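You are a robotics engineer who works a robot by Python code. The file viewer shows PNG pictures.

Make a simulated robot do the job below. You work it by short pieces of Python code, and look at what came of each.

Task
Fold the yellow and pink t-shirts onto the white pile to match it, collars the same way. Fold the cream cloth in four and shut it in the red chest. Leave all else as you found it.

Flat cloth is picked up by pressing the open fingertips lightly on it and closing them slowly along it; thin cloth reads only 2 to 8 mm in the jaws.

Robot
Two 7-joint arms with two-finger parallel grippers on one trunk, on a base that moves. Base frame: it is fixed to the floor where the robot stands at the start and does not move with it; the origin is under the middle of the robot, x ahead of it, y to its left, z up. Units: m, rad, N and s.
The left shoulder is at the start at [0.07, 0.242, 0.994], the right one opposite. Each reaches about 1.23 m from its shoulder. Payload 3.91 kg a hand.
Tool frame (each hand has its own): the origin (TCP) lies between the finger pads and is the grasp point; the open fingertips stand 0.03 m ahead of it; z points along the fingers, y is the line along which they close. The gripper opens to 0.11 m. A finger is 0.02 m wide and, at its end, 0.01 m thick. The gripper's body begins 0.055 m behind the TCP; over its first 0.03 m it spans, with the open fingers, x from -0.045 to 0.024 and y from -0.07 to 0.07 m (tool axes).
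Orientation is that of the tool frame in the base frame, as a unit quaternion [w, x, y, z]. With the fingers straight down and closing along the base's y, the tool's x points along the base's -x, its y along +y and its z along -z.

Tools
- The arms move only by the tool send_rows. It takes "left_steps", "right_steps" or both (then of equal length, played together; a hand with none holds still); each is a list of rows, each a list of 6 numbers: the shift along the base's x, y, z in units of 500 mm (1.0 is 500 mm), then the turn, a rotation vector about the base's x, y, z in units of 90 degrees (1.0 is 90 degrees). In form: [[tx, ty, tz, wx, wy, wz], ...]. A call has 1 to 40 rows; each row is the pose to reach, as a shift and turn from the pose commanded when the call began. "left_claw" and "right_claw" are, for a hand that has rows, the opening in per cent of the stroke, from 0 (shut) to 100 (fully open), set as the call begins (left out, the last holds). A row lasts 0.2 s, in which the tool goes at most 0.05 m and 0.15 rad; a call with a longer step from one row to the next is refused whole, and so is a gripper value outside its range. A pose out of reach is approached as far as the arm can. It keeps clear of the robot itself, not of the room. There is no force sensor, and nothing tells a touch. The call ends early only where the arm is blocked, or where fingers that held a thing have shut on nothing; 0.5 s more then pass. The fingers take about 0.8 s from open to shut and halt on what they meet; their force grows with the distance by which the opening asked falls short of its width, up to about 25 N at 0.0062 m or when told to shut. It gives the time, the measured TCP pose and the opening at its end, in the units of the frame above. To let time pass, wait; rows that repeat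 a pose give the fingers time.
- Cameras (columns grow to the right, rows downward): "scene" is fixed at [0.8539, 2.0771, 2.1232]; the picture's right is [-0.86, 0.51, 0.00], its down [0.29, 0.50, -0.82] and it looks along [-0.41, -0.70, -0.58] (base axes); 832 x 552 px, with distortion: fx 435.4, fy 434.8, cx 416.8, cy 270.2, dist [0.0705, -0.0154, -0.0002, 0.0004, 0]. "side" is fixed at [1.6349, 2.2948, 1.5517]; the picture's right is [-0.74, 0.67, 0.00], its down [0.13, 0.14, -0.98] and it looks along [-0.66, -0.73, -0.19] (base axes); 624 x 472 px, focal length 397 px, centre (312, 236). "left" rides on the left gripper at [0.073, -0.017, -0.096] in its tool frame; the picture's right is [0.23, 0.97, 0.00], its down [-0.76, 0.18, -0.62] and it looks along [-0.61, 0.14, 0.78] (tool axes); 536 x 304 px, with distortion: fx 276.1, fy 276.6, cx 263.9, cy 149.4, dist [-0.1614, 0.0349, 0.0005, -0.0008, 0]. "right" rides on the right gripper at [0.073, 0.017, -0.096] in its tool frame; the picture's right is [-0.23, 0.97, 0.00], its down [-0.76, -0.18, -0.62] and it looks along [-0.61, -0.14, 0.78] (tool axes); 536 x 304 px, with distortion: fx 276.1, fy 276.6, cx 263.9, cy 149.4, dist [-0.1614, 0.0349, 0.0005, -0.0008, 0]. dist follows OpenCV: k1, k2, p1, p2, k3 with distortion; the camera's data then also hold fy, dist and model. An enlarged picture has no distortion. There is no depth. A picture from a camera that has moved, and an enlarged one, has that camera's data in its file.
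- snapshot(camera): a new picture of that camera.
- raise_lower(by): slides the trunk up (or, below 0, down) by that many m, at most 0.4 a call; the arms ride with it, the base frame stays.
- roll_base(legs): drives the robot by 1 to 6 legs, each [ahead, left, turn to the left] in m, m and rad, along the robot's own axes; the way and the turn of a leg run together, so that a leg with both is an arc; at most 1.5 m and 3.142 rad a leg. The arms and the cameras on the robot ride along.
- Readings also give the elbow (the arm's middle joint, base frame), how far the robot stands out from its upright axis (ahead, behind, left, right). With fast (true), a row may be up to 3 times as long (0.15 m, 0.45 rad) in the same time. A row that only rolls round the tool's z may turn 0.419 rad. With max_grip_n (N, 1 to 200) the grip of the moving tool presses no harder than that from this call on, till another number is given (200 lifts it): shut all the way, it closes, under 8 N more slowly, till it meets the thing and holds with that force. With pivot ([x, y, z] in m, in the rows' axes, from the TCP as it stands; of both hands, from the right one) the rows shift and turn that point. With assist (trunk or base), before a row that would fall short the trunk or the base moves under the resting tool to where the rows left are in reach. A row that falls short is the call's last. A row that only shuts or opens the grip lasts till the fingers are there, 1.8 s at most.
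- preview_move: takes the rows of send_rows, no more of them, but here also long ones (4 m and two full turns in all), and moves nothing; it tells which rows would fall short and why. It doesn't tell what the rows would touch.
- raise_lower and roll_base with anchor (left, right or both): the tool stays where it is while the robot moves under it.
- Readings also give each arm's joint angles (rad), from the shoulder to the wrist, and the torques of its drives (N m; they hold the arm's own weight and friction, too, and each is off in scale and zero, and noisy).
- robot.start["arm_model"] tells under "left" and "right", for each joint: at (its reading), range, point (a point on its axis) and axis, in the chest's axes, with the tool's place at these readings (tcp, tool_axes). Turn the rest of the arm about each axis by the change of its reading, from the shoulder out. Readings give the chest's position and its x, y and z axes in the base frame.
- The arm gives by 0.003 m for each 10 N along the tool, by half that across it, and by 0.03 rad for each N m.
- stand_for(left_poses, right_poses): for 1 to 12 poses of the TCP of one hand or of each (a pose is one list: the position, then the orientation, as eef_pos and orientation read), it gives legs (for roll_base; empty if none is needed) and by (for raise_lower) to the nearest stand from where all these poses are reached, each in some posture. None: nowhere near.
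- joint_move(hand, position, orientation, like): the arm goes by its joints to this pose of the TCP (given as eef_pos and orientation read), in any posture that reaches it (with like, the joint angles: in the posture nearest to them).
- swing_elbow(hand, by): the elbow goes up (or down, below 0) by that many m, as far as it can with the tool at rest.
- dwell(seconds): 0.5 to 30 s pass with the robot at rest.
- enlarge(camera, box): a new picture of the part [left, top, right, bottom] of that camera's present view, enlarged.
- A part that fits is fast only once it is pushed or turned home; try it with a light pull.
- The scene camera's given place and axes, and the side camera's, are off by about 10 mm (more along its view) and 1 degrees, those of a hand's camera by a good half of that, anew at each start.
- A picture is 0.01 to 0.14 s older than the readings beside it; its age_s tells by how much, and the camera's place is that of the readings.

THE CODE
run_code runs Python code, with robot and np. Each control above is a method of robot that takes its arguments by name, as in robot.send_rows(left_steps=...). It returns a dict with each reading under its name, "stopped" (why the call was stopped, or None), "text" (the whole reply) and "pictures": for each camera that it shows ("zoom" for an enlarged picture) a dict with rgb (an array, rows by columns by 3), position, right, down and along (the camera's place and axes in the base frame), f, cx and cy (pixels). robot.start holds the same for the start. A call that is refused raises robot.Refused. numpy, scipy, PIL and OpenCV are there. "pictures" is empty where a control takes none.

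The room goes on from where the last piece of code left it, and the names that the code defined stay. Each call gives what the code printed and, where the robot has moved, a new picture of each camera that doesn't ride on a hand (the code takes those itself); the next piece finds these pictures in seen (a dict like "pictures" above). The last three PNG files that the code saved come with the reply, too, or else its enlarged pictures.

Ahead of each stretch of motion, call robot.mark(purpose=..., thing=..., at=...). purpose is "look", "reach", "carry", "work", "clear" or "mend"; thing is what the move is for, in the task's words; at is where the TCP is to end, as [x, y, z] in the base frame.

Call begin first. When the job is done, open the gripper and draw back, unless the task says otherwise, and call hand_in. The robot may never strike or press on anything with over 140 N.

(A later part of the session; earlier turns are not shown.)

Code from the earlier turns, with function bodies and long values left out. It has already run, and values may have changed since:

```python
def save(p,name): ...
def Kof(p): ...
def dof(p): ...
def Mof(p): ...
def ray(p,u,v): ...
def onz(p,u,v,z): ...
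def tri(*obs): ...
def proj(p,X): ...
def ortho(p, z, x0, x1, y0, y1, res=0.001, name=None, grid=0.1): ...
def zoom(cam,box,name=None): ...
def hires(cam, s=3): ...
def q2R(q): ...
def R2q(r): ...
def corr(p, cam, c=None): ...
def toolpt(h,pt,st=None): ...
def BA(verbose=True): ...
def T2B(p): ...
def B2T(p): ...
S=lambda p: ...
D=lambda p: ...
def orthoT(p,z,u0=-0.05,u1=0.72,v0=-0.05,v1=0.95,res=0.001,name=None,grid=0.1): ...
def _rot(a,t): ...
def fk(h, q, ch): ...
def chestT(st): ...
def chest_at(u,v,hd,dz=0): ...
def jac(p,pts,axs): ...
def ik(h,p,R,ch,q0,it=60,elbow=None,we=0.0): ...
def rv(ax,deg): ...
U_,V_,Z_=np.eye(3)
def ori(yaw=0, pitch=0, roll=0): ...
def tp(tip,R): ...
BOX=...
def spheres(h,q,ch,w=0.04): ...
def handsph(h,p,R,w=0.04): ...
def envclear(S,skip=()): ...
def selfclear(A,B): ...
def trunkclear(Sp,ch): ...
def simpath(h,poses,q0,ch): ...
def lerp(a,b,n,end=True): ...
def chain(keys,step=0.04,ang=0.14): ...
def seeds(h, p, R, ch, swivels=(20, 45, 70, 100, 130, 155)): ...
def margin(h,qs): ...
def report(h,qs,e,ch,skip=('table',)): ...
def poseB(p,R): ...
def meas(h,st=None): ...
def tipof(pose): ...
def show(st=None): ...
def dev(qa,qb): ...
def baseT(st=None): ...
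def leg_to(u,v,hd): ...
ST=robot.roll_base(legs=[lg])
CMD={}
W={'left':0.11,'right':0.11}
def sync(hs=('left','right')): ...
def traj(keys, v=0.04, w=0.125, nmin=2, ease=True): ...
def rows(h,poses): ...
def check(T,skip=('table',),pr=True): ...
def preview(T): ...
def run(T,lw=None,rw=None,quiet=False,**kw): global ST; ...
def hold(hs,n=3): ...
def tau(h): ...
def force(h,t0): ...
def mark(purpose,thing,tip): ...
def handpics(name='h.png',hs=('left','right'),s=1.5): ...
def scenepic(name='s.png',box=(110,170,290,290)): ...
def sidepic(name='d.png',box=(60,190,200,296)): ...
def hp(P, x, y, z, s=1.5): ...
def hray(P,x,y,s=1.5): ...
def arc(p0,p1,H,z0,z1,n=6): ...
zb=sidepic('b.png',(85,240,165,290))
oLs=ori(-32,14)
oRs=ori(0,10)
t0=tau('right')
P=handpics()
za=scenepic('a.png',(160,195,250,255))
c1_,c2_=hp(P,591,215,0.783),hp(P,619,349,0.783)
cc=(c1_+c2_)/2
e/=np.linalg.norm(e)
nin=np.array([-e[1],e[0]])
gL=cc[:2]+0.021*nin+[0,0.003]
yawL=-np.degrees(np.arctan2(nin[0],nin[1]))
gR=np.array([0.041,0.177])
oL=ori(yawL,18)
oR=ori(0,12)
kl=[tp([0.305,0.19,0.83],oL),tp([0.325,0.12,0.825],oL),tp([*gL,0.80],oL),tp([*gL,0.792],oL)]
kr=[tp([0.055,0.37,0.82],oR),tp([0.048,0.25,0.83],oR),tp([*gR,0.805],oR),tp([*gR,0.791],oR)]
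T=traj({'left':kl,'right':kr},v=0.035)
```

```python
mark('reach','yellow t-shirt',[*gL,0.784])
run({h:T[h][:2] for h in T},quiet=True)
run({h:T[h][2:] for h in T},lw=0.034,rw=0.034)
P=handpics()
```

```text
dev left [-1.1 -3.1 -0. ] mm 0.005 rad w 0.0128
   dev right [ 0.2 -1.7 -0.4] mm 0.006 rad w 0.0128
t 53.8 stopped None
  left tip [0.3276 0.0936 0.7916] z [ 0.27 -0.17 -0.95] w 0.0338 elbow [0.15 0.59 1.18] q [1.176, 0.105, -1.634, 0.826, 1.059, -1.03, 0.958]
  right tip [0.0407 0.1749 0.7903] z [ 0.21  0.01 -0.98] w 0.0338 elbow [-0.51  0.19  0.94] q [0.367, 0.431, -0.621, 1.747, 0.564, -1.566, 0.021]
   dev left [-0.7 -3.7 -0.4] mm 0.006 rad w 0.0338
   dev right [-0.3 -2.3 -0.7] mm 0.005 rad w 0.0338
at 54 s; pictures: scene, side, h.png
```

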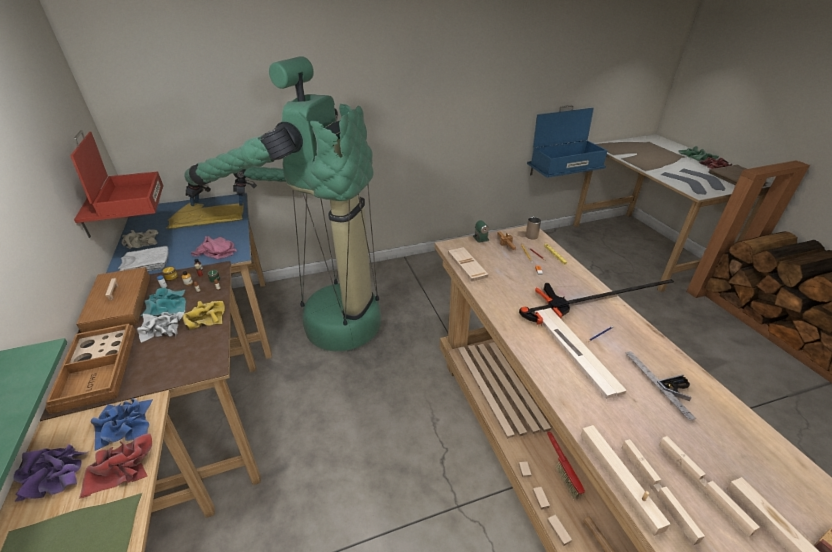

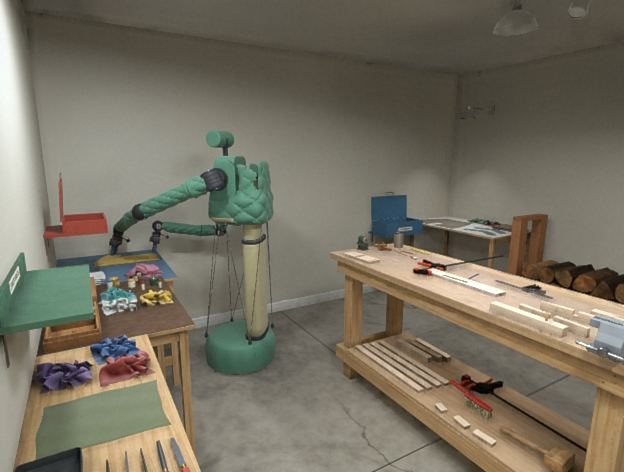

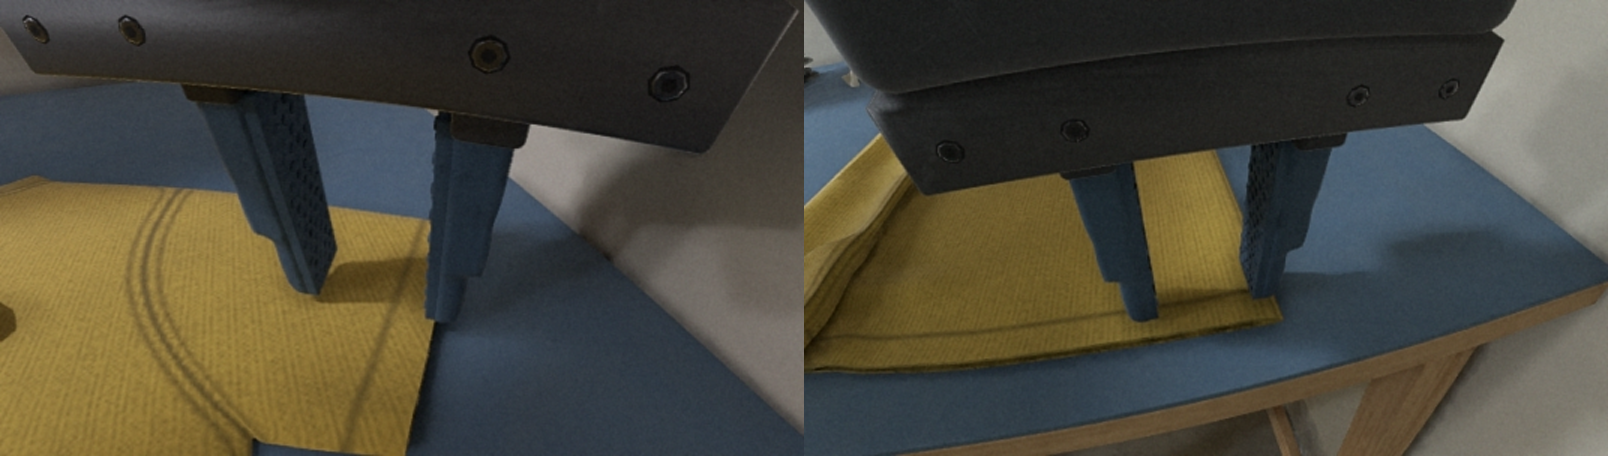

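```python
gL=gL+0.003*nin
T0={h:tau(h) for h in CMD}
T=traj({'left':[tp([*gL,0.783],oL)],'right':[tp([*gR,0.782],oR)]},v=0.005,nmin=2,ease=False); run(T,quiet=True)
print([force(h,T0[h]) for h in CMD])
gL=gL+0.013*nin; gR=gR+[0,0.013]
mark('work','yellow t-shirt',[*gL,0.784])
T=traj({'left':[tp([*gL,0.7835],oL)],'right':[tp([*gR,0.7825],oR)]},v=0.005,nmin=3,ease=False)
for h in T: T[h]+=[T[h][-1]]*2
run(T,lw=0,rw=0,max_grip_n=20)
P=handpics(); za=scenepic('a.png',(160,195,250,255)); orthoT(za,0.785,0,0.55,0,0.5,name='o.png')
```

```text
dev left [-1.6 -3.6  2.2] mm 0.005 rad w 0.0338
   dev right [-0.5 -2.6  2.4] mm 0.007 rad w 0.0338
[array([-0.9087,  0.9302,  5.4887]), array([-1.2424, -0.6101,  6.8388])]
t 55.8 stopped None
  left tip [0.3357 0.1074 0.7852] z [ 0.26 -0.17 -0.95] w 0.0038 elbow [0.15 0.6  1.18] q [1.176, 0.126, -1.649, 0.833, 1.08, -1.009, 0.948]
  right tip [0.0415 0.1876 0.7845] z [ 0.22  0.   -0.98] w 0.0041 elbow [-0.51  0.2   0.93] q [0.358, 0.422, -0.632, 1.749, 0.545, -1.557, 0.035]
   dev left [-1.  -3.4  1.7] mm 0.003 rad w 0.0038
   dev right [ 0.3 -2.5  2. ] mm 0.009 rad w 0.0041
at 56 s; pictures: scene, side, h.png, a.png, o.png
```

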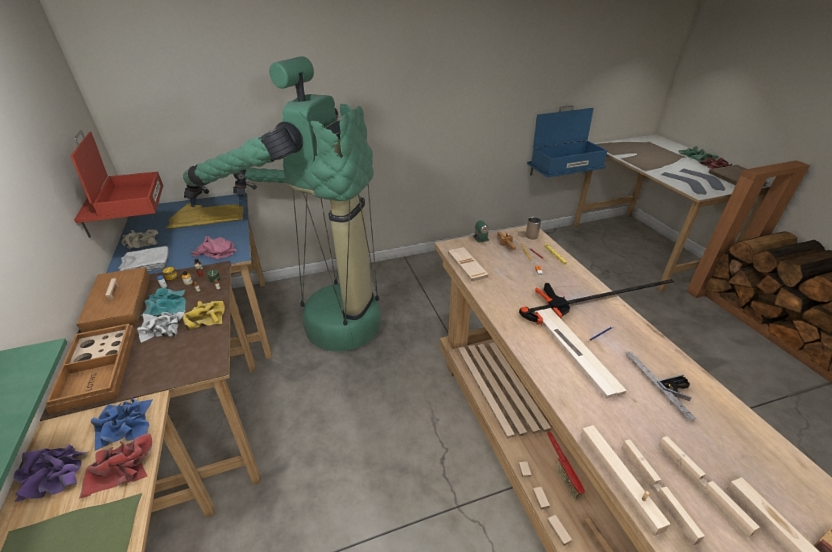

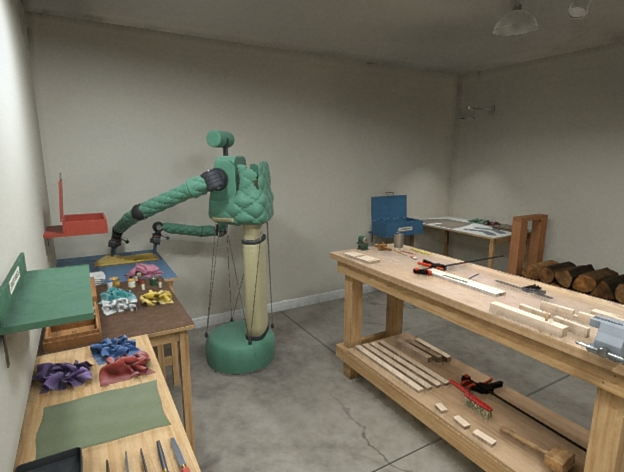

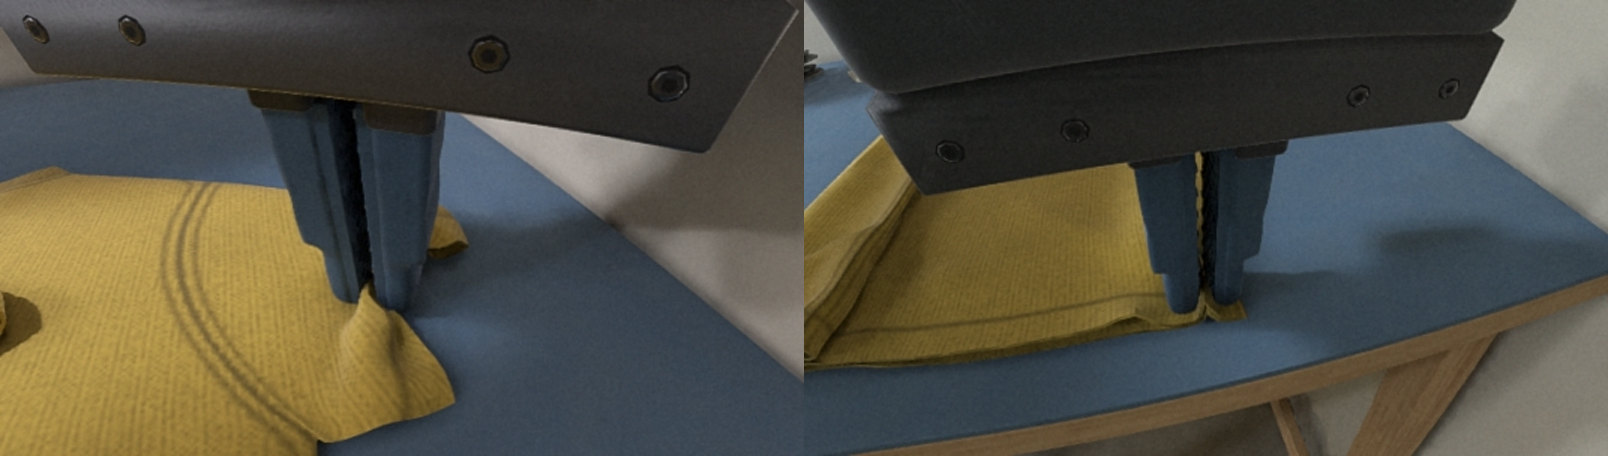

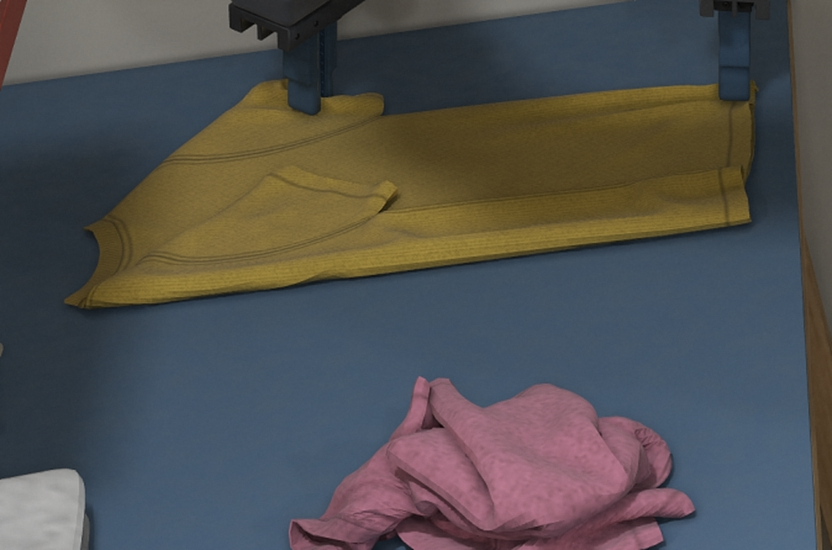

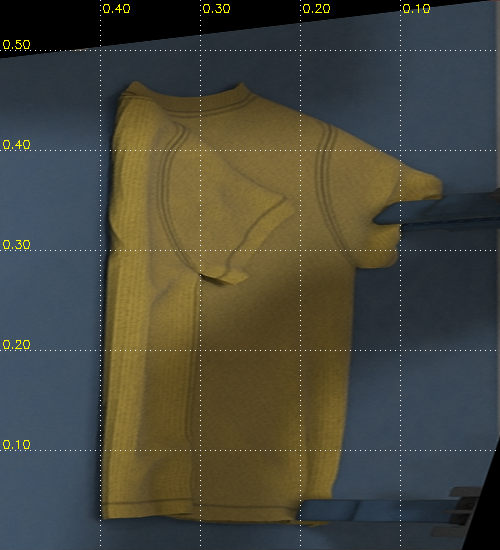

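```python
KLf=[tp(p,ori(-32+64*s,20,-45*s)) for p,s in arc(gL,[0.338,0.337],0.085,0.786,0.808)]
KRf=[tp(p,ori(0,12+10*s,-48*s)) for p,s in arc(gR,[0.040,0.254],0.026,0.785,0.798)]
T=traj({'left':KLf,'right':KRf},v=0.024,w=0.11); W.update(left=0.005,right=0.005); Q=check(T); print(preview(T))
def safe(T,m=0.025,marg=0.03,skip=('table',)):
    Q=check(T,skip=skip); ch=chestT(ST)
    ok=all(min(envclear(spheres(h,q,ch,W[h]),skip=skip).values())>m for h in T for q in Q[h]) and all(margin(h,Q[h])[0]>marg for h in T)
    pv=preview(T); ok=ok and pv.startswith('every row'); 
    if not ok: print('NOT SAFE',pv)
    return ok
if safe(T):
    mark('work','yellow t-shirt',[0.338,0.337,0.808]); run(T)
    P=handpics(); za=scenepic('a.png',(160,195,250,255)); orthoT(za,0.785,0,0.55,0,0.5,name='o.png')
```

```text
left 16 rows err 0.000 marg 0.33 j7 shelf 0.058 rwall 0.079 trunk 0.21 elbow v 0.61..0.91 z 1.10..1.20 q [ 0.85  0.65 -1.4   1.62  0.11 -1.06  2.67] handtable 0.042
right 16 rows err 0.000 marg 0.40 j6 rwall 0.127 shelf 0.380 trunk 0.13 elbow v 0.19..0.20 z 0.93..0.94 q [ 0.37  0.42 -1.06  1.86 -0.38 -1.59  0.23] handtable 0.026
arms apart 0.134 at row 15
every row is in reach
left 16 rows err 0.000 marg 0.33 j7 shelf 0.058 rwall 0.079 trunk 0.21 elbow v 0.61..0.91 z 1.10..1.20 q [ 0.85  0.65 -1.4   1.62  0.11 -1.06  2.67] handtable 0.042
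right 16 rows err 0.000 marg 0.40 j6 rwall 0.127 shelf 0.380 trunk 0.13 elbow v 0.19..0.20 z 0.93..0.94 q [ 0.37  0.42 -1.06  1.86 -0.38 -1.59  0.23] handtable 0.026
arms apart 0.134 at row 15
t 60.3 stopped None
  left tip [0.3368 0.3335 0.8076] z [ 0.64 -0.38 -0.67] w 0.0036 elbow [0.18 0.9  1.1 ] q [0.843, 0.635, -1.386, 1.613, 0.112, -1.061, 2.662]
  right tip [0.0405 0.252  0.7974] z [ 0.38 -0.69 -0.62] w 0.004 elbow [-0.51  0.21  0.93] q [0.36, 0.422, -1.052, 1.857, -0.386, -1.576, 0.225]
   dev left [-1.1 -3.7 -0.2] mm 0.007 rad w 0.0036
   dev right [ 0.3 -2.1 -0.6] mm 0.005 rad w 0.004
at 60 s; pictures: scene, side, h.png, a.png, o.png
```

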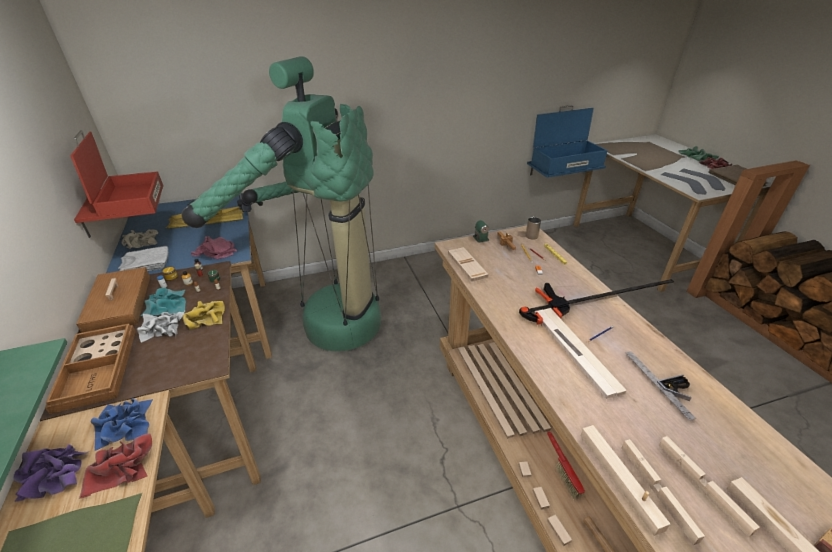

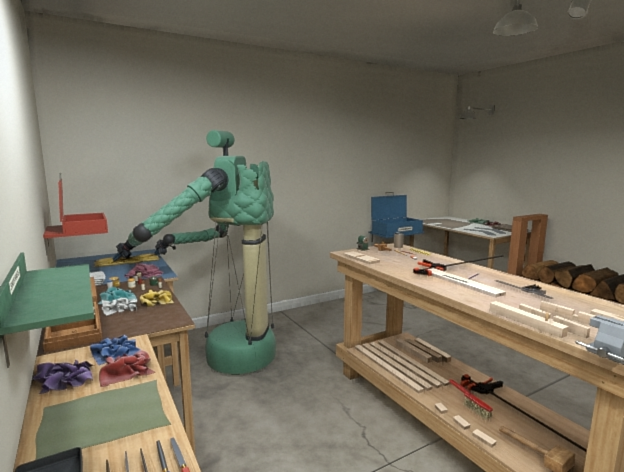

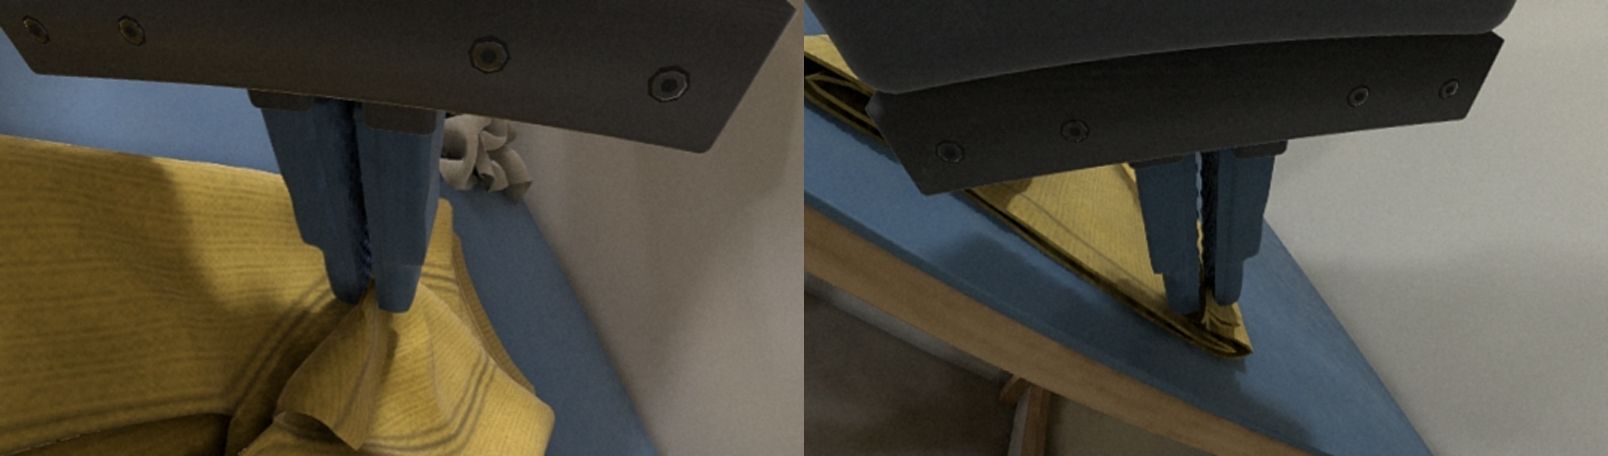

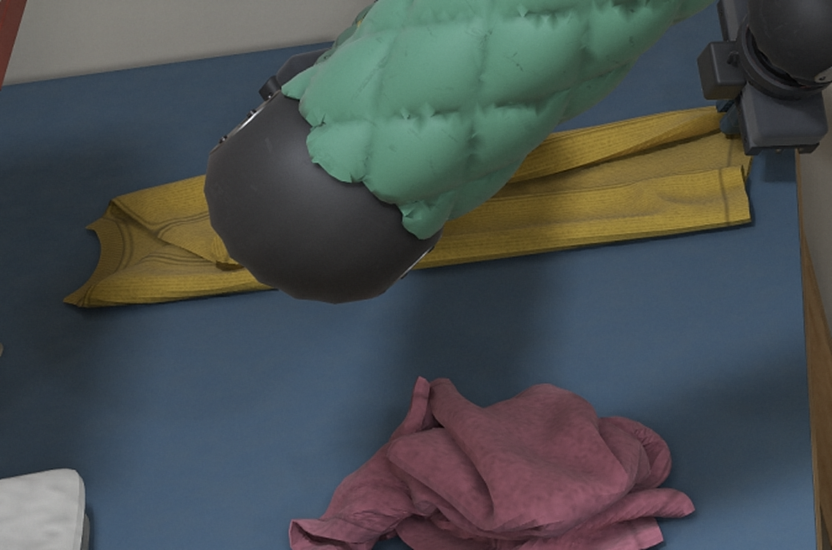

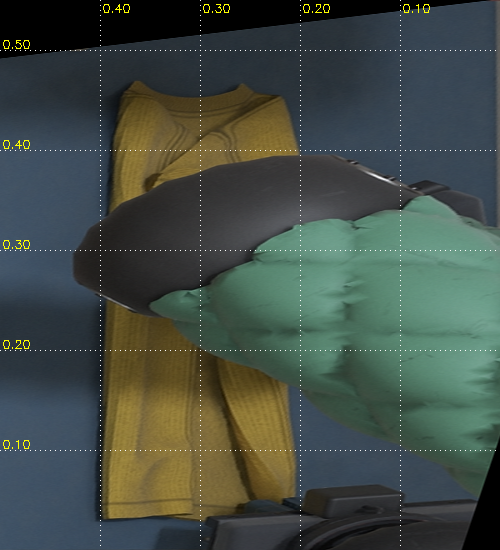

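```python
a_=np.array([-0.53,0.85]); g=np.array([0.338,0.338])
kl=[tp([*(g+0.010*a_),0.816],ori(32,20,-25)),tp([*(g+0.025*a_),0.814],ori(32,18,10)),tp([*(g+0.065*a_),0.812],ori(28,16,18)),tp([0.27,0.42,0.85],ori(10,16,10)),tp([0.17,0.44,0.90],ori(-40,10,0)),tp([0.10,0.42,0.90],ori(-90,15,0))]
kr=[tp([0.040,0.266,0.805],ori(0,22,-44)),tp([0.04,0.285,0.812],ori(0,20,-30)),tp([0.035,0.295,0.83],ori(5,18,-15)),tp([0.02,0.27,0.86],ori(25,15,0)),tp([0.0,0.24,0.88],ori(60,12,10)),tp([0.01,0.24,0.88],ori(90,15,10))]
T=traj({'left':kl,'right':kr},v=0.035,w=0.135); W.update(left=0.03,right=0.034)
for h in T: T[h]=[tp(tipof(CMD[h])+[0,0,0.003],CMD[h][1])]+T[h]
if safe(T):
    mark('clear','yellow t-shirt',[0.10,0.42,0.90]); run(T,lw=0.03,rw=0.034)
    P=handpics(); za=scenepic('a.png',(160,195,250,255)); orthoT(za,0.785,0,0.55,0,0.5,name='o.png')
```

```text
left 29 rows err 0.000 marg 0.28 j6 shelf 0.061 bottles 0.145 trunk 0.24 elbow v 0.78..0.95 z 1.09..1.23 q [ 1.16  0.8  -1.67  2.06  1.02 -1.14  0.42] handtable 0.040
right 29 rows err 0.000 marg 0.16 j6 rwall 0.031 shelf 0.373 trunk 0.11 elbow v 0.09..0.23 z 0.92..1.03 q [ 0.66  0.53 -0.89  1.74  1.14 -1.85 -1.24] handtable 0.024
arms apart 0.132 at row 14
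t 67.1 stopped None
  left tip [0.099  0.4167 0.8997] z [ 0.   -0.26 -0.97] w 0.0295 elbow [0.24 0.94 1.23] q [1.154, 0.794, -1.655, 2.065, 1.007, -1.143, 0.424]
  right tip [0.0103 0.2388 0.8807] z [-0.17  0.26 -0.95] w 0.0338 elbow [-0.45  0.07  1.06] q [0.726, 0.571, -0.997, 1.745, 1.208, -1.78, -1.204]
   dev left [-1.1 -3.2 -0.3] mm 0.004 rad w 0.0295
   dev right [ 0.5 -1.4  0.7] mm 0.009 rad w 0.0338
at 67 s; pictures: scene, side, h.png, a.png, o.png
```

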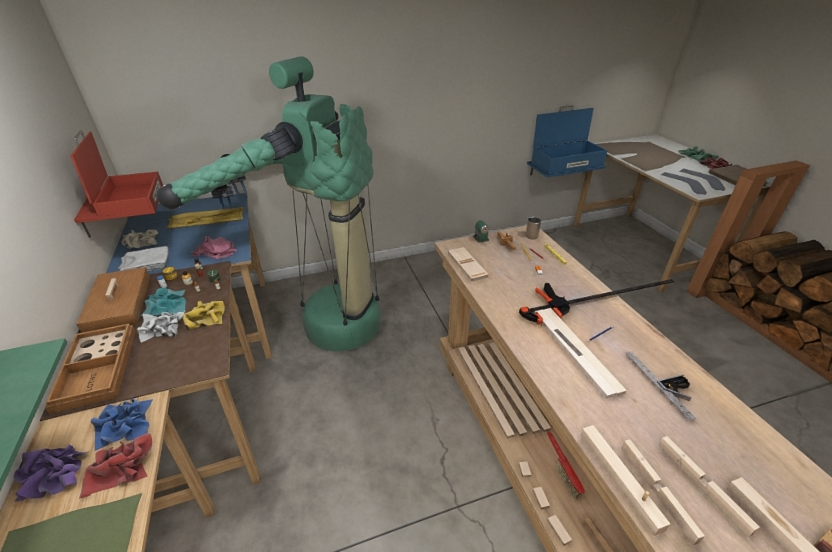

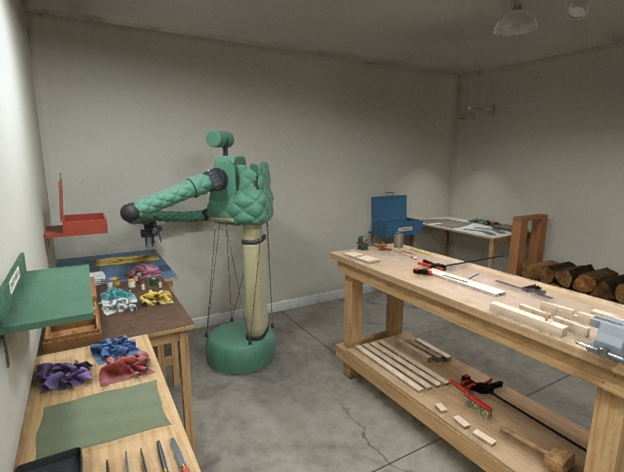

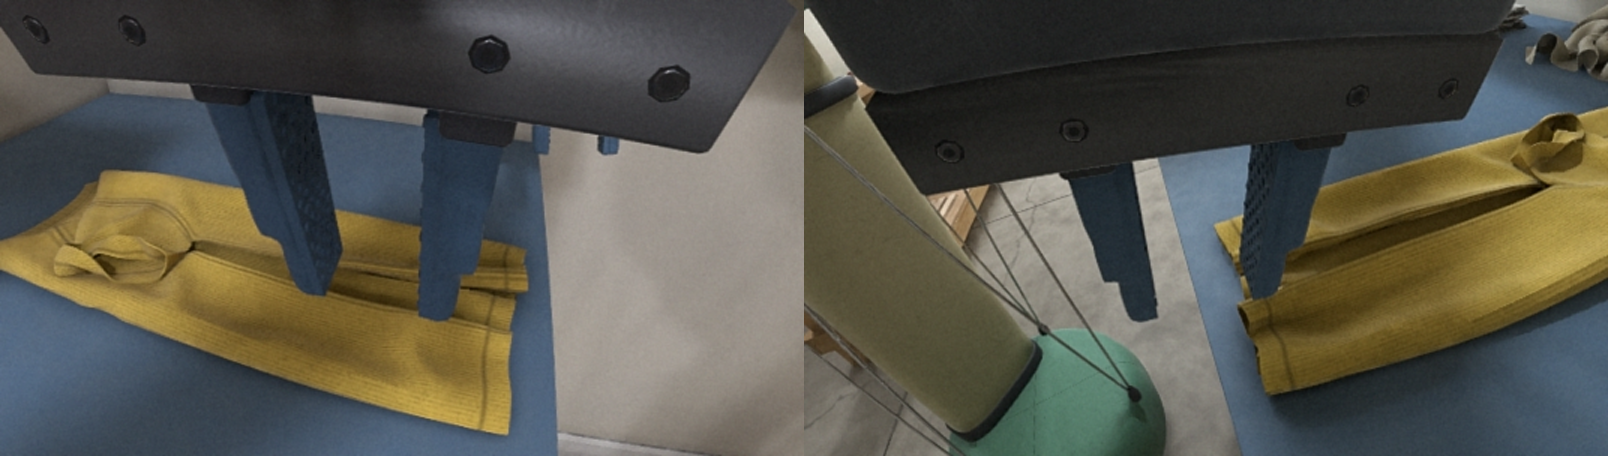

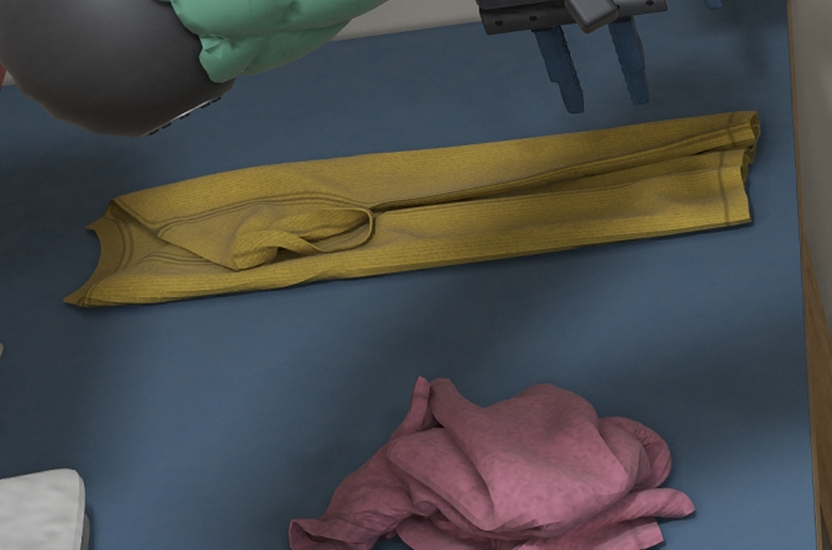

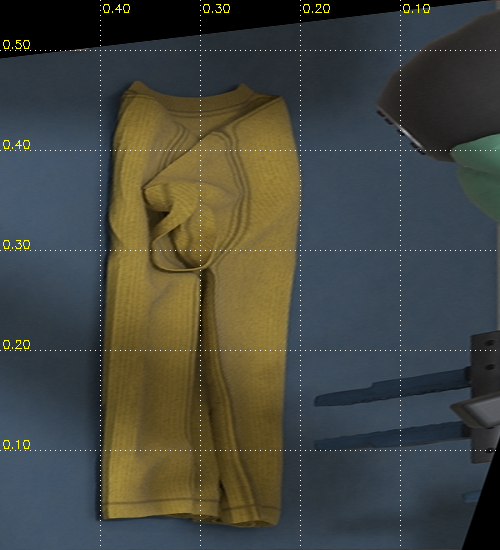

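```python
zb=sidepic('b.png',(85,240,165,290))
for a,b in [((372,212),(167,253)),((305,208),(115,237)),((234,268),(55,277)),((312,251),(113,277)),((750,222),(507,434)),((757,112),(523,247))]:
    X,e=tri((za,*a),hray(P,*b)); print(B2T(X),np.round(e,4))
def oh(h,lean,out):
    # closing along u; lean>0: fingers point forward (+u); out>0: hand leans outward
    return rv(V_,-lean)@ori(-90 if h=='left' else 90,out,0)
def hemkeys(h,v,out):
    return [tp([0.05,v,0.787],oh(h,0,out)),tp([-0.02,v,0.805],oh(h,25,out)),tp([-0.11,v,0.84],oh(h,40,out)),tp([-0.16,v,0.93],oh(h,40,out)),tp([-0.08,v,0.98],oh(h,30,out)),tp([0.0,v,0.955],oh(h,15,out)),tp([0.07,v,0.89],oh(h,0,out)),tp([0.125,v,0.815],oh(h,-15,out))]
for stand in [(-0.55,0.80,-40,0.5),(-0.55,0.75,-35,0.5),(-0.5,0.85,-50,0.5),(-0.56,0.70,-25,0.5),(-0.47,0.8,-45,0.5)]:
    c=chest_at(*stand); print(stand)
    for h,K,sws in(('left',hemkeys('left',0.372,28),(80,)),('right',hemkeys('right',0.245,0),(25,40,55))):
        for sw,q in seeds(h,*K[0],c,sws):
            if q[5]>0: continue
            qs,e=simpath(h,chain(K,0.06,0.3),q,c)
            print(' ',h,sw,np.round(q,2),report(h,qs,e,c))
```

```text
[0.2733 0.3395 0.8055] [0.0007 0.0007]
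[0.3112 0.3465 0.8176] [0.0006 0.0006]
[0.3589 0.3749 0.7928] [0.0028 0.0028]
[0.3125 0.3607 0.7918] [0.001 0.001]
[0.0316 0.3955 0.7839] [0.0005 0.0005]
[0.0245 0.2316 0.7871] [0.0003 0.0003]
(-0.55, 0.8, -40, 0.5)
  left 80 [ 0.82  0.6  -1.5   1.54  0.82 -0.74  0.23] err 0.000 marg 0.41 j6 shelf 0.165 bottles 0.174 trunk 0.17 elbow v 0.87..0.96 z 1.10..1.19
  right 25 [ 0.54  0.09 -0.61  1.13  0.37 -1.56 -1.77] err 0.000 marg 0.30 j6 rwall 0.163 shelf 0.250 trunk 0.07 elbow v 0.31..0.39 z 0.99..1.16
  right 40 [ 0.63  0.19 -0.84  1.13  0.58 -1.49 -1.64] err 0.000 marg 0.35 j2 rwall 0.163 shelf 0.250 trunk 0.12 elbow v 0.24..0.34 z 1.04..1.17
  right 55 [ 0.74  0.26 -1.09  1.13  0.78 -1.4  -1.53] err 0.000 marg 0.39 j2 rwall 0.101 shelf 0.250 trunk 0.15 elbow v 0.16..0.32 z 1.09..1.19
(-0.55, 0.75, -35, 0.5)
  left 80 [ 0.82  0.59 -1.53  1.57  0.83 -0.74  0.19] err 0.000 marg 0.42 j4 shelf 0.165 bottles 0.174 trunk 0.17 elbow v 0.88..0.97 z 1.09..1.18
  right 25 [ 0.46  0.14 -0.58  1.26  0.36 -1.6  -1.69] err 0.000 marg 0.25 j6 rwall 0.163 shelf 0.250 trunk 0.07 elbow v 0.27..0.34 z 0.99..1.11
  right 40 [ 0.56  0.25 -0.81  1.26  0.57 -1.53 -1.54] err 0.000 marg 0.32 j6 rwall 0.119 shelf 0.250 trunk 0.12 elbow v 0.18..0.28 z 1.03..1.14
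  right 55 [ 0.68  0.34 -1.07  1.26  0.76 -1.43 -1.42] err 0.000 marg 0.40 j6 rwall 0.041 shelf 0.250 trunk 0.16 elbow v 0.10..0.25 z 1.09..1.16
(-0.5, 0.85, -50, 0.5)
  left 80 [ 0.75  0.68 -1.45  1.61  0.69 -0.77  0.44] err 0.000 marg 0.30 j6 shelf 0.139 bottles 0.163 trunk 0.17 elbow v 0.82..0.95 z 1.10..1.19
  right 25 [ 0.59  0.01 -0.68  1.05  0.37 -1.53 -1.87] err 0.000 marg 0.19 j2 rwall 0.163 shelf 0.250 trunk 0.07 elbow v 0.37..0.46 z 0.99..1.19
  right 40 [ 0.68  0.1  -0.91  1.05  0.58 -1.47 -1.75] err 0.000 marg 0.22 j2 rwall 0.163 shelf 0.250 trunk 0.12 elbow v 0.30..0.40 z 1.03..1.20
  right 55 [ 0.79  0.17 -1.16  1.05  0.79 -1.38 -1.65] err 0.000 marg 0.24 j2 rwall 0.163 shelf 0.250 trunk 0.13 elbow v 0.24..0.38 z 1.09..1.21
(-0.56, 0.7, -25, 0.5)
  left 80 [ 0.87  0.49 -1.61  1.54  0.91 -0.73  0.06] err 0.000 marg 0.42 j4 shelf 0.165 bottles 0.197 trunk 0.14 elbow v 0.91..0.97 z 1.09..1.18
  right 25 [ 0.35  0.22 -0.47  1.41  0.35 -1.64 -1.59] err 0.000 marg 0.20 j6 rwall 0.155 shelf 0.250 trunk 0.08 elbow v 0.22..0.28 z 0.98..1.08
  right 40 [ 0.45  0.36 -0.7   1.41  0.55 -1.56 -1.44] err 0.000 marg 0.27 j6 rwall 0.053 shelf 0.250 trunk 0.13 elbow v 0.12..0.22 z 1.03..1.10
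  right 55 [ 0.58  0.47 -0.96  1.41  0.74 -1.45 -1.3 ] err 0.000 marg 0.32 j4 rwall -0.028 shelf 0.250 trunk 0.17 elbow v 0.03..0.18 z 1.09..1.18
(-0.47, 0.8, -45, 0.5)
  left 80 [ 0.77  0.66 -1.53  1.69  0.63 -0.78  0.49] err 0.000 marg 0.26 j6 shelf 0.124 bottles 0.155 trunk 0.16 elbow v 0.81..0.95 z 1.09..1.18
  right 25 [ 0.45  0.12 -0.64  1.29  0.36 -1.61 -1.79] err 0.000 marg 0.24 j6 rwall 0.163 shelf 0.250 trunk 0.07 elbow v 0.32..0.42 z 0.99..1.10
  right 40 [ 0.56  0.23 -0.87  1.29  0.56 -1.53 -1.64] err 0.000 marg 0.31 j6 rwall 0.163 shelf 0.250 trunk 0.12 elbow v 0.25..0.31 z 1.03..1.13
  right 55 [ 0.69  0.31 -1.12  1.29  0.76 -1.43 -1.51] err 0.000 marg 0.39 j6 rwall 0.116 shelf 0.250 trunk 0.15 elbow v 0.18..0.28 z 1.09..1.16
at 67 s; pictures: b.png
```

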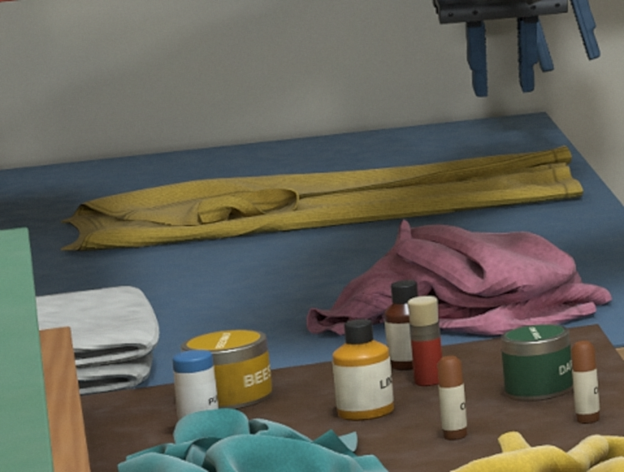

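```python
ob=rv(Z_,15)@oh('left',8,15)
kl=[tp([0.26,0.32,0.865],ob),tp([0.322,0.300,0.825],ob),tp([0.322,0.312,0.804],ob),tp([0.314,0.345,0.802],ob),tp([0.306,0.378,0.802],ob),tp([0.29,0.39,0.83],ob),tp([0.17,0.38,0.86],oh('left',0,25))]
T=traj({'left':kl},v=0.035)
if safe(T):
    mark('work','yellow t-shirt',[0.306,0.378,0.802]); run(T)
    za=scenepic('a.png',(160,195,250,255)); zb=sidepic('b.png',(85,240,165,290)); P=handpics()
```

```text
left 17 rows err 0.000 marg 0.48 j4 shelf 0.052 bottles 0.246 trunk 0.26 elbow v 0.83..0.95 z 1.19..1.22 q [ 1.1   0.8  -1.63  1.89  1.   -0.89  0.28] handtable 0.060
arms apart 0.105 at row 4
t 70.9 stopped None
  left tip [0.1689 0.3772 0.8595] z [ 0.   -0.42 -0.91] w 0.0295 elbow [0.24 0.95 1.21] q [1.101, 0.794, -1.63, 1.892, 0.99, -0.888, 0.29]
  right tip [0.0103 0.2387 0.8805] z [-0.17  0.26 -0.95] w 0.0338 elbow [-0.45  0.07  1.06] q [0.726, 0.571, -0.997, 1.745, 1.208, -1.778, -1.204]
   dev left [-1.1 -2.8 -0.5] mm 0.003 rad w 0.0295
at 71 s; pictures: scene, side, a.png, b.png, h.png
```

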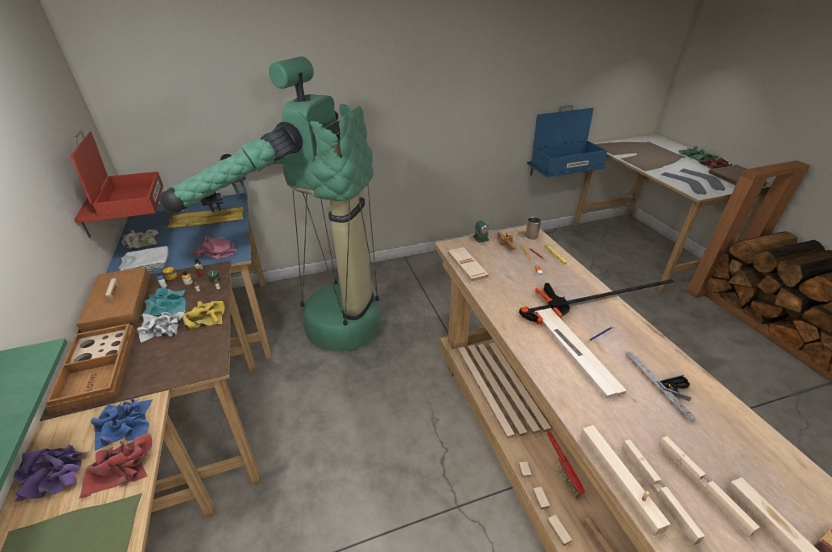

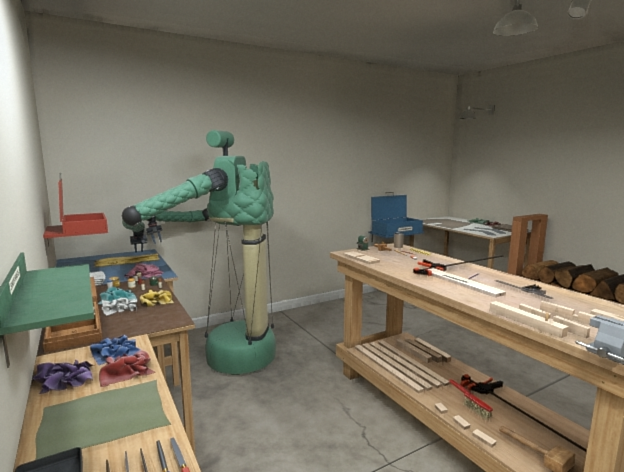

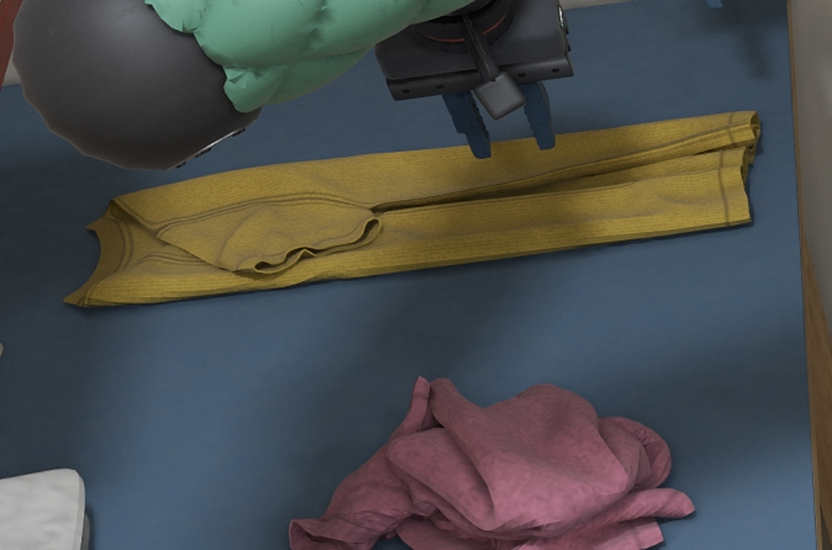

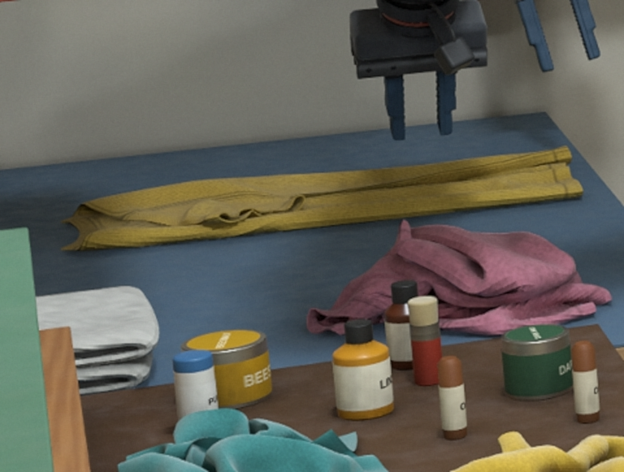

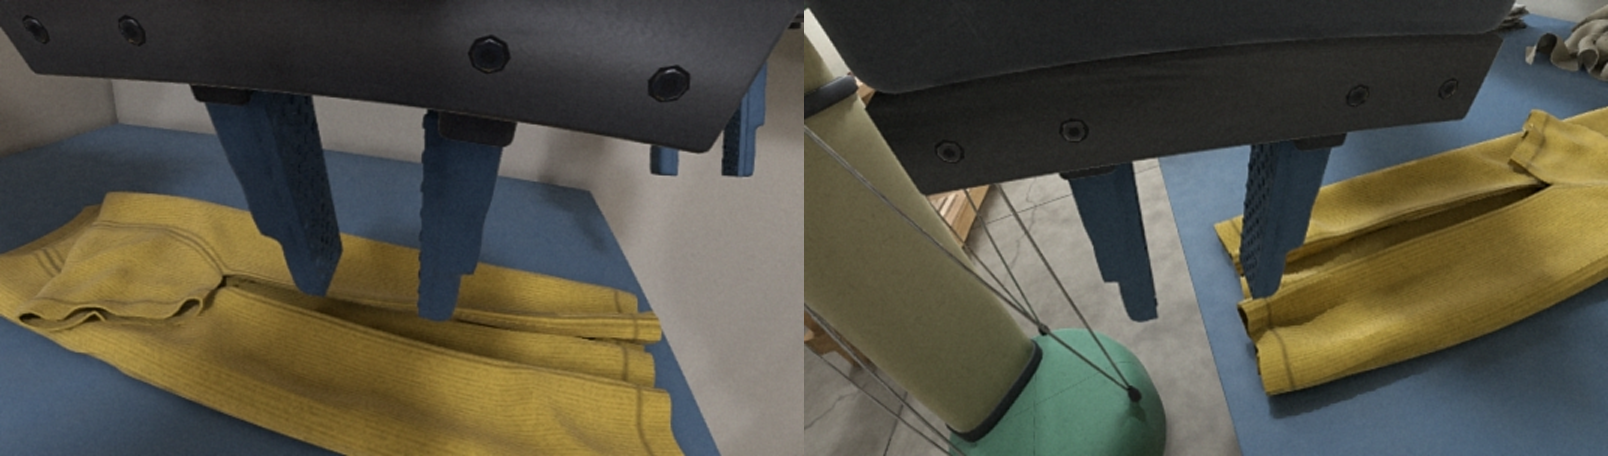

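```python
def basecheck(u,v,hd,dz=0,n=6):
    u0,v0,h0=baseT(); z0=chestT(ST)[0][2]-0.993
    for t in np.linspace(0,1,n):
        c=chest_at(u0+t*(u-u0),v0+t*(v-v0),h0+t*(hd-h0),z0+dz)
        print(' ',[(h,)+(lambda k:(k[0],round(float(k[1]),3)))(min(envclear(spheres(h,ST[h+'_joint angles'],c,W[h])).items(),key=lambda x:x[1])) for h in('left','right')])
    return c
c=basecheck(-0.50,0.82,-45,0.095)
for h,K in(('left',hemkeys('left',0.372,28)),('right',hemkeys('right',0.25,0))):
    q=np.array(ST[h+'_joint angles']); p,R_,_,_=fk(h,q,c); print(p)
    qs,e=simpath(h,chain([(p,R_)]+K,0.06,0.3),q,c); print(h,report(h,qs,e,c))
mark('reach','yellow t-shirt',[0.05,0.25,0.787])
ST=robot.roll_base(legs=[leg_to(-0.50,0.82,-45)]); print(baseT(),ST['stopped'])
ST=robot.raise_lower(by=0.095); sync(); show()
```

```text
[('left', 'shelf', 0.119), ('right', 'rwall', 0.01)]
  [('left', 'shelf', 0.123), ('right', 'rwall', 0.031)]
  [('left', 'shelf', 0.127), ('right', 'rwall', 0.052)]
  [('left', 'shelf', 0.131), ('right', 'rwall', 0.074)]
  [('left', 'shelf', 0.135), ('right', 'rwall', 0.097)]
  [('left', 'shelf', 0.14), ('right', 'rwall', 0.12)]
[0.0711 0.4076 0.9921]
left err 0.000 marg 0.30 j6 shelf 0.131 bottles 0.186 trunk 0.18 elbow v 0.80..0.95 z 1.12..1.30
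[-0.1046  0.274   1.0148]
right err 0.000 marg 0.23 j6 rwall 0.116 shelf 0.246 trunk 0.15 elbow v 0.18..0.31 z 1.10..1.18
(np.float64(-0.5025332805690211), np.float64(0.8178865915241833), np.float64(-44.44328419875516)) None
t 74.5 stopped None
  left tip [0.0757 0.3894 0.9543] z [-0.06 -0.42 -0.9 ] w 0.0295 elbow [0.23 0.95 1.3 ] q [1.1, 0.798, -1.628, 1.894, 0.986, -0.883, 0.29]
  right tip [-0.1024  0.2758  0.9749] z [-0.13  0.28 -0.95] w 0.0338 elbow [-0.58  0.18  1.15] q [0.724, 0.571, -0.998, 1.751, 1.201, -1.778, -1.201]
at 74 s; pictures: scene, side
```

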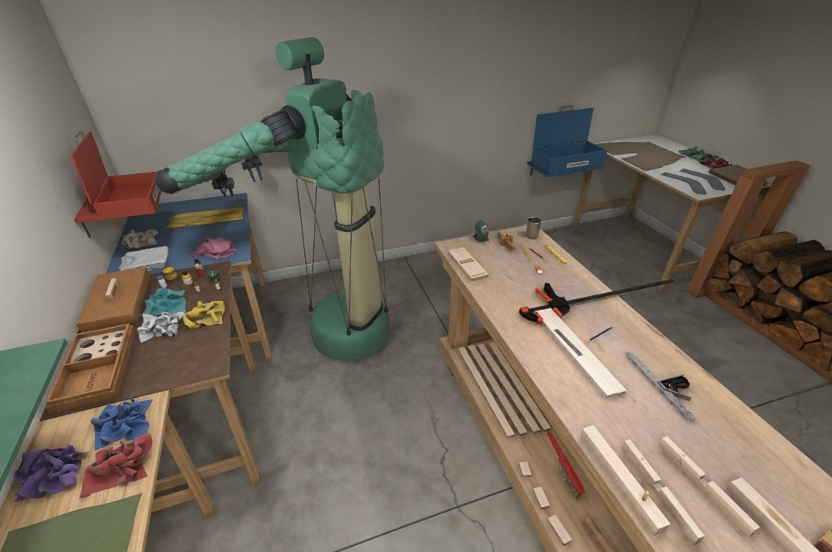

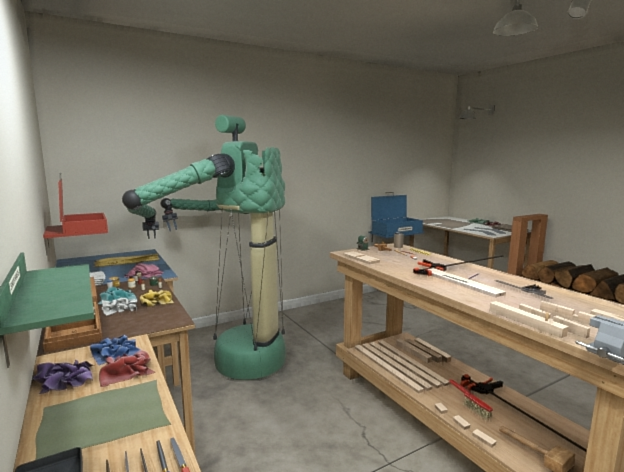

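```python
gL=np.array([0.057,0.366]); gR=np.array([0.051,0.254]); outL,outR=21,8
oL=oh('left',0,outL); oR=oh('right',0,outR)
T=traj({'left':[tp([*gL,0.86],oL),tp([*gL,0.812],oL)],'right':[tp([gR[0]-0.015,gR[1],0.86],oR),tp([*gR,0.812],oR)]},v=0.04); W.update(left=0.04,right=0.04)
if safe(T):
    run(T,lw=0.04,rw=0.04); P=handpics(); za=scenepic('a.png',(190,185,280,245))
```

```text
left 8 rows err 0.000 marg 0.63 j4 shelf 0.118 bottles 0.268 trunk 0.25 elbow v 0.89..0.94 z 1.22..1.30 q [ 0.96  0.64 -1.66  1.67  0.83 -0.86  0.46] handtable 0.072
right 8 rows err 0.000 marg 0.24 j6 rwall 0.115 shelf 0.355 trunk 0.17 elbow v 0.18..0.24 z 1.12..1.15 q [ 0.77  0.31 -1.13  1.25  0.95 -1.44 -1.55] handtable 0.075
arms apart 0.061 at row 7
t 76.6 stopped None
  left tip [0.056  0.3668 0.8125] z [-0.   -0.36 -0.93] w 0.0396 elbow [0.19 0.89 1.22] q [0.96, 0.641, -1.656, 1.676, 0.82, -0.862, 0.473]
  right tip [0.0506 0.255  0.8122] z [-0.    0.14 -0.99] w 0.04 elbow [-0.45  0.24  1.12] q [0.771, 0.311, -1.133, 1.258, 0.955, -1.443, -1.548]
   dev left [-0.9  0.8  0.5] mm 0.005 rad w 0.0396
   dev right [-0.4  0.9  0.2] mm 0.003 rad w 0.04
at 77 s; pictures: scene, side, h.png, a.png
```

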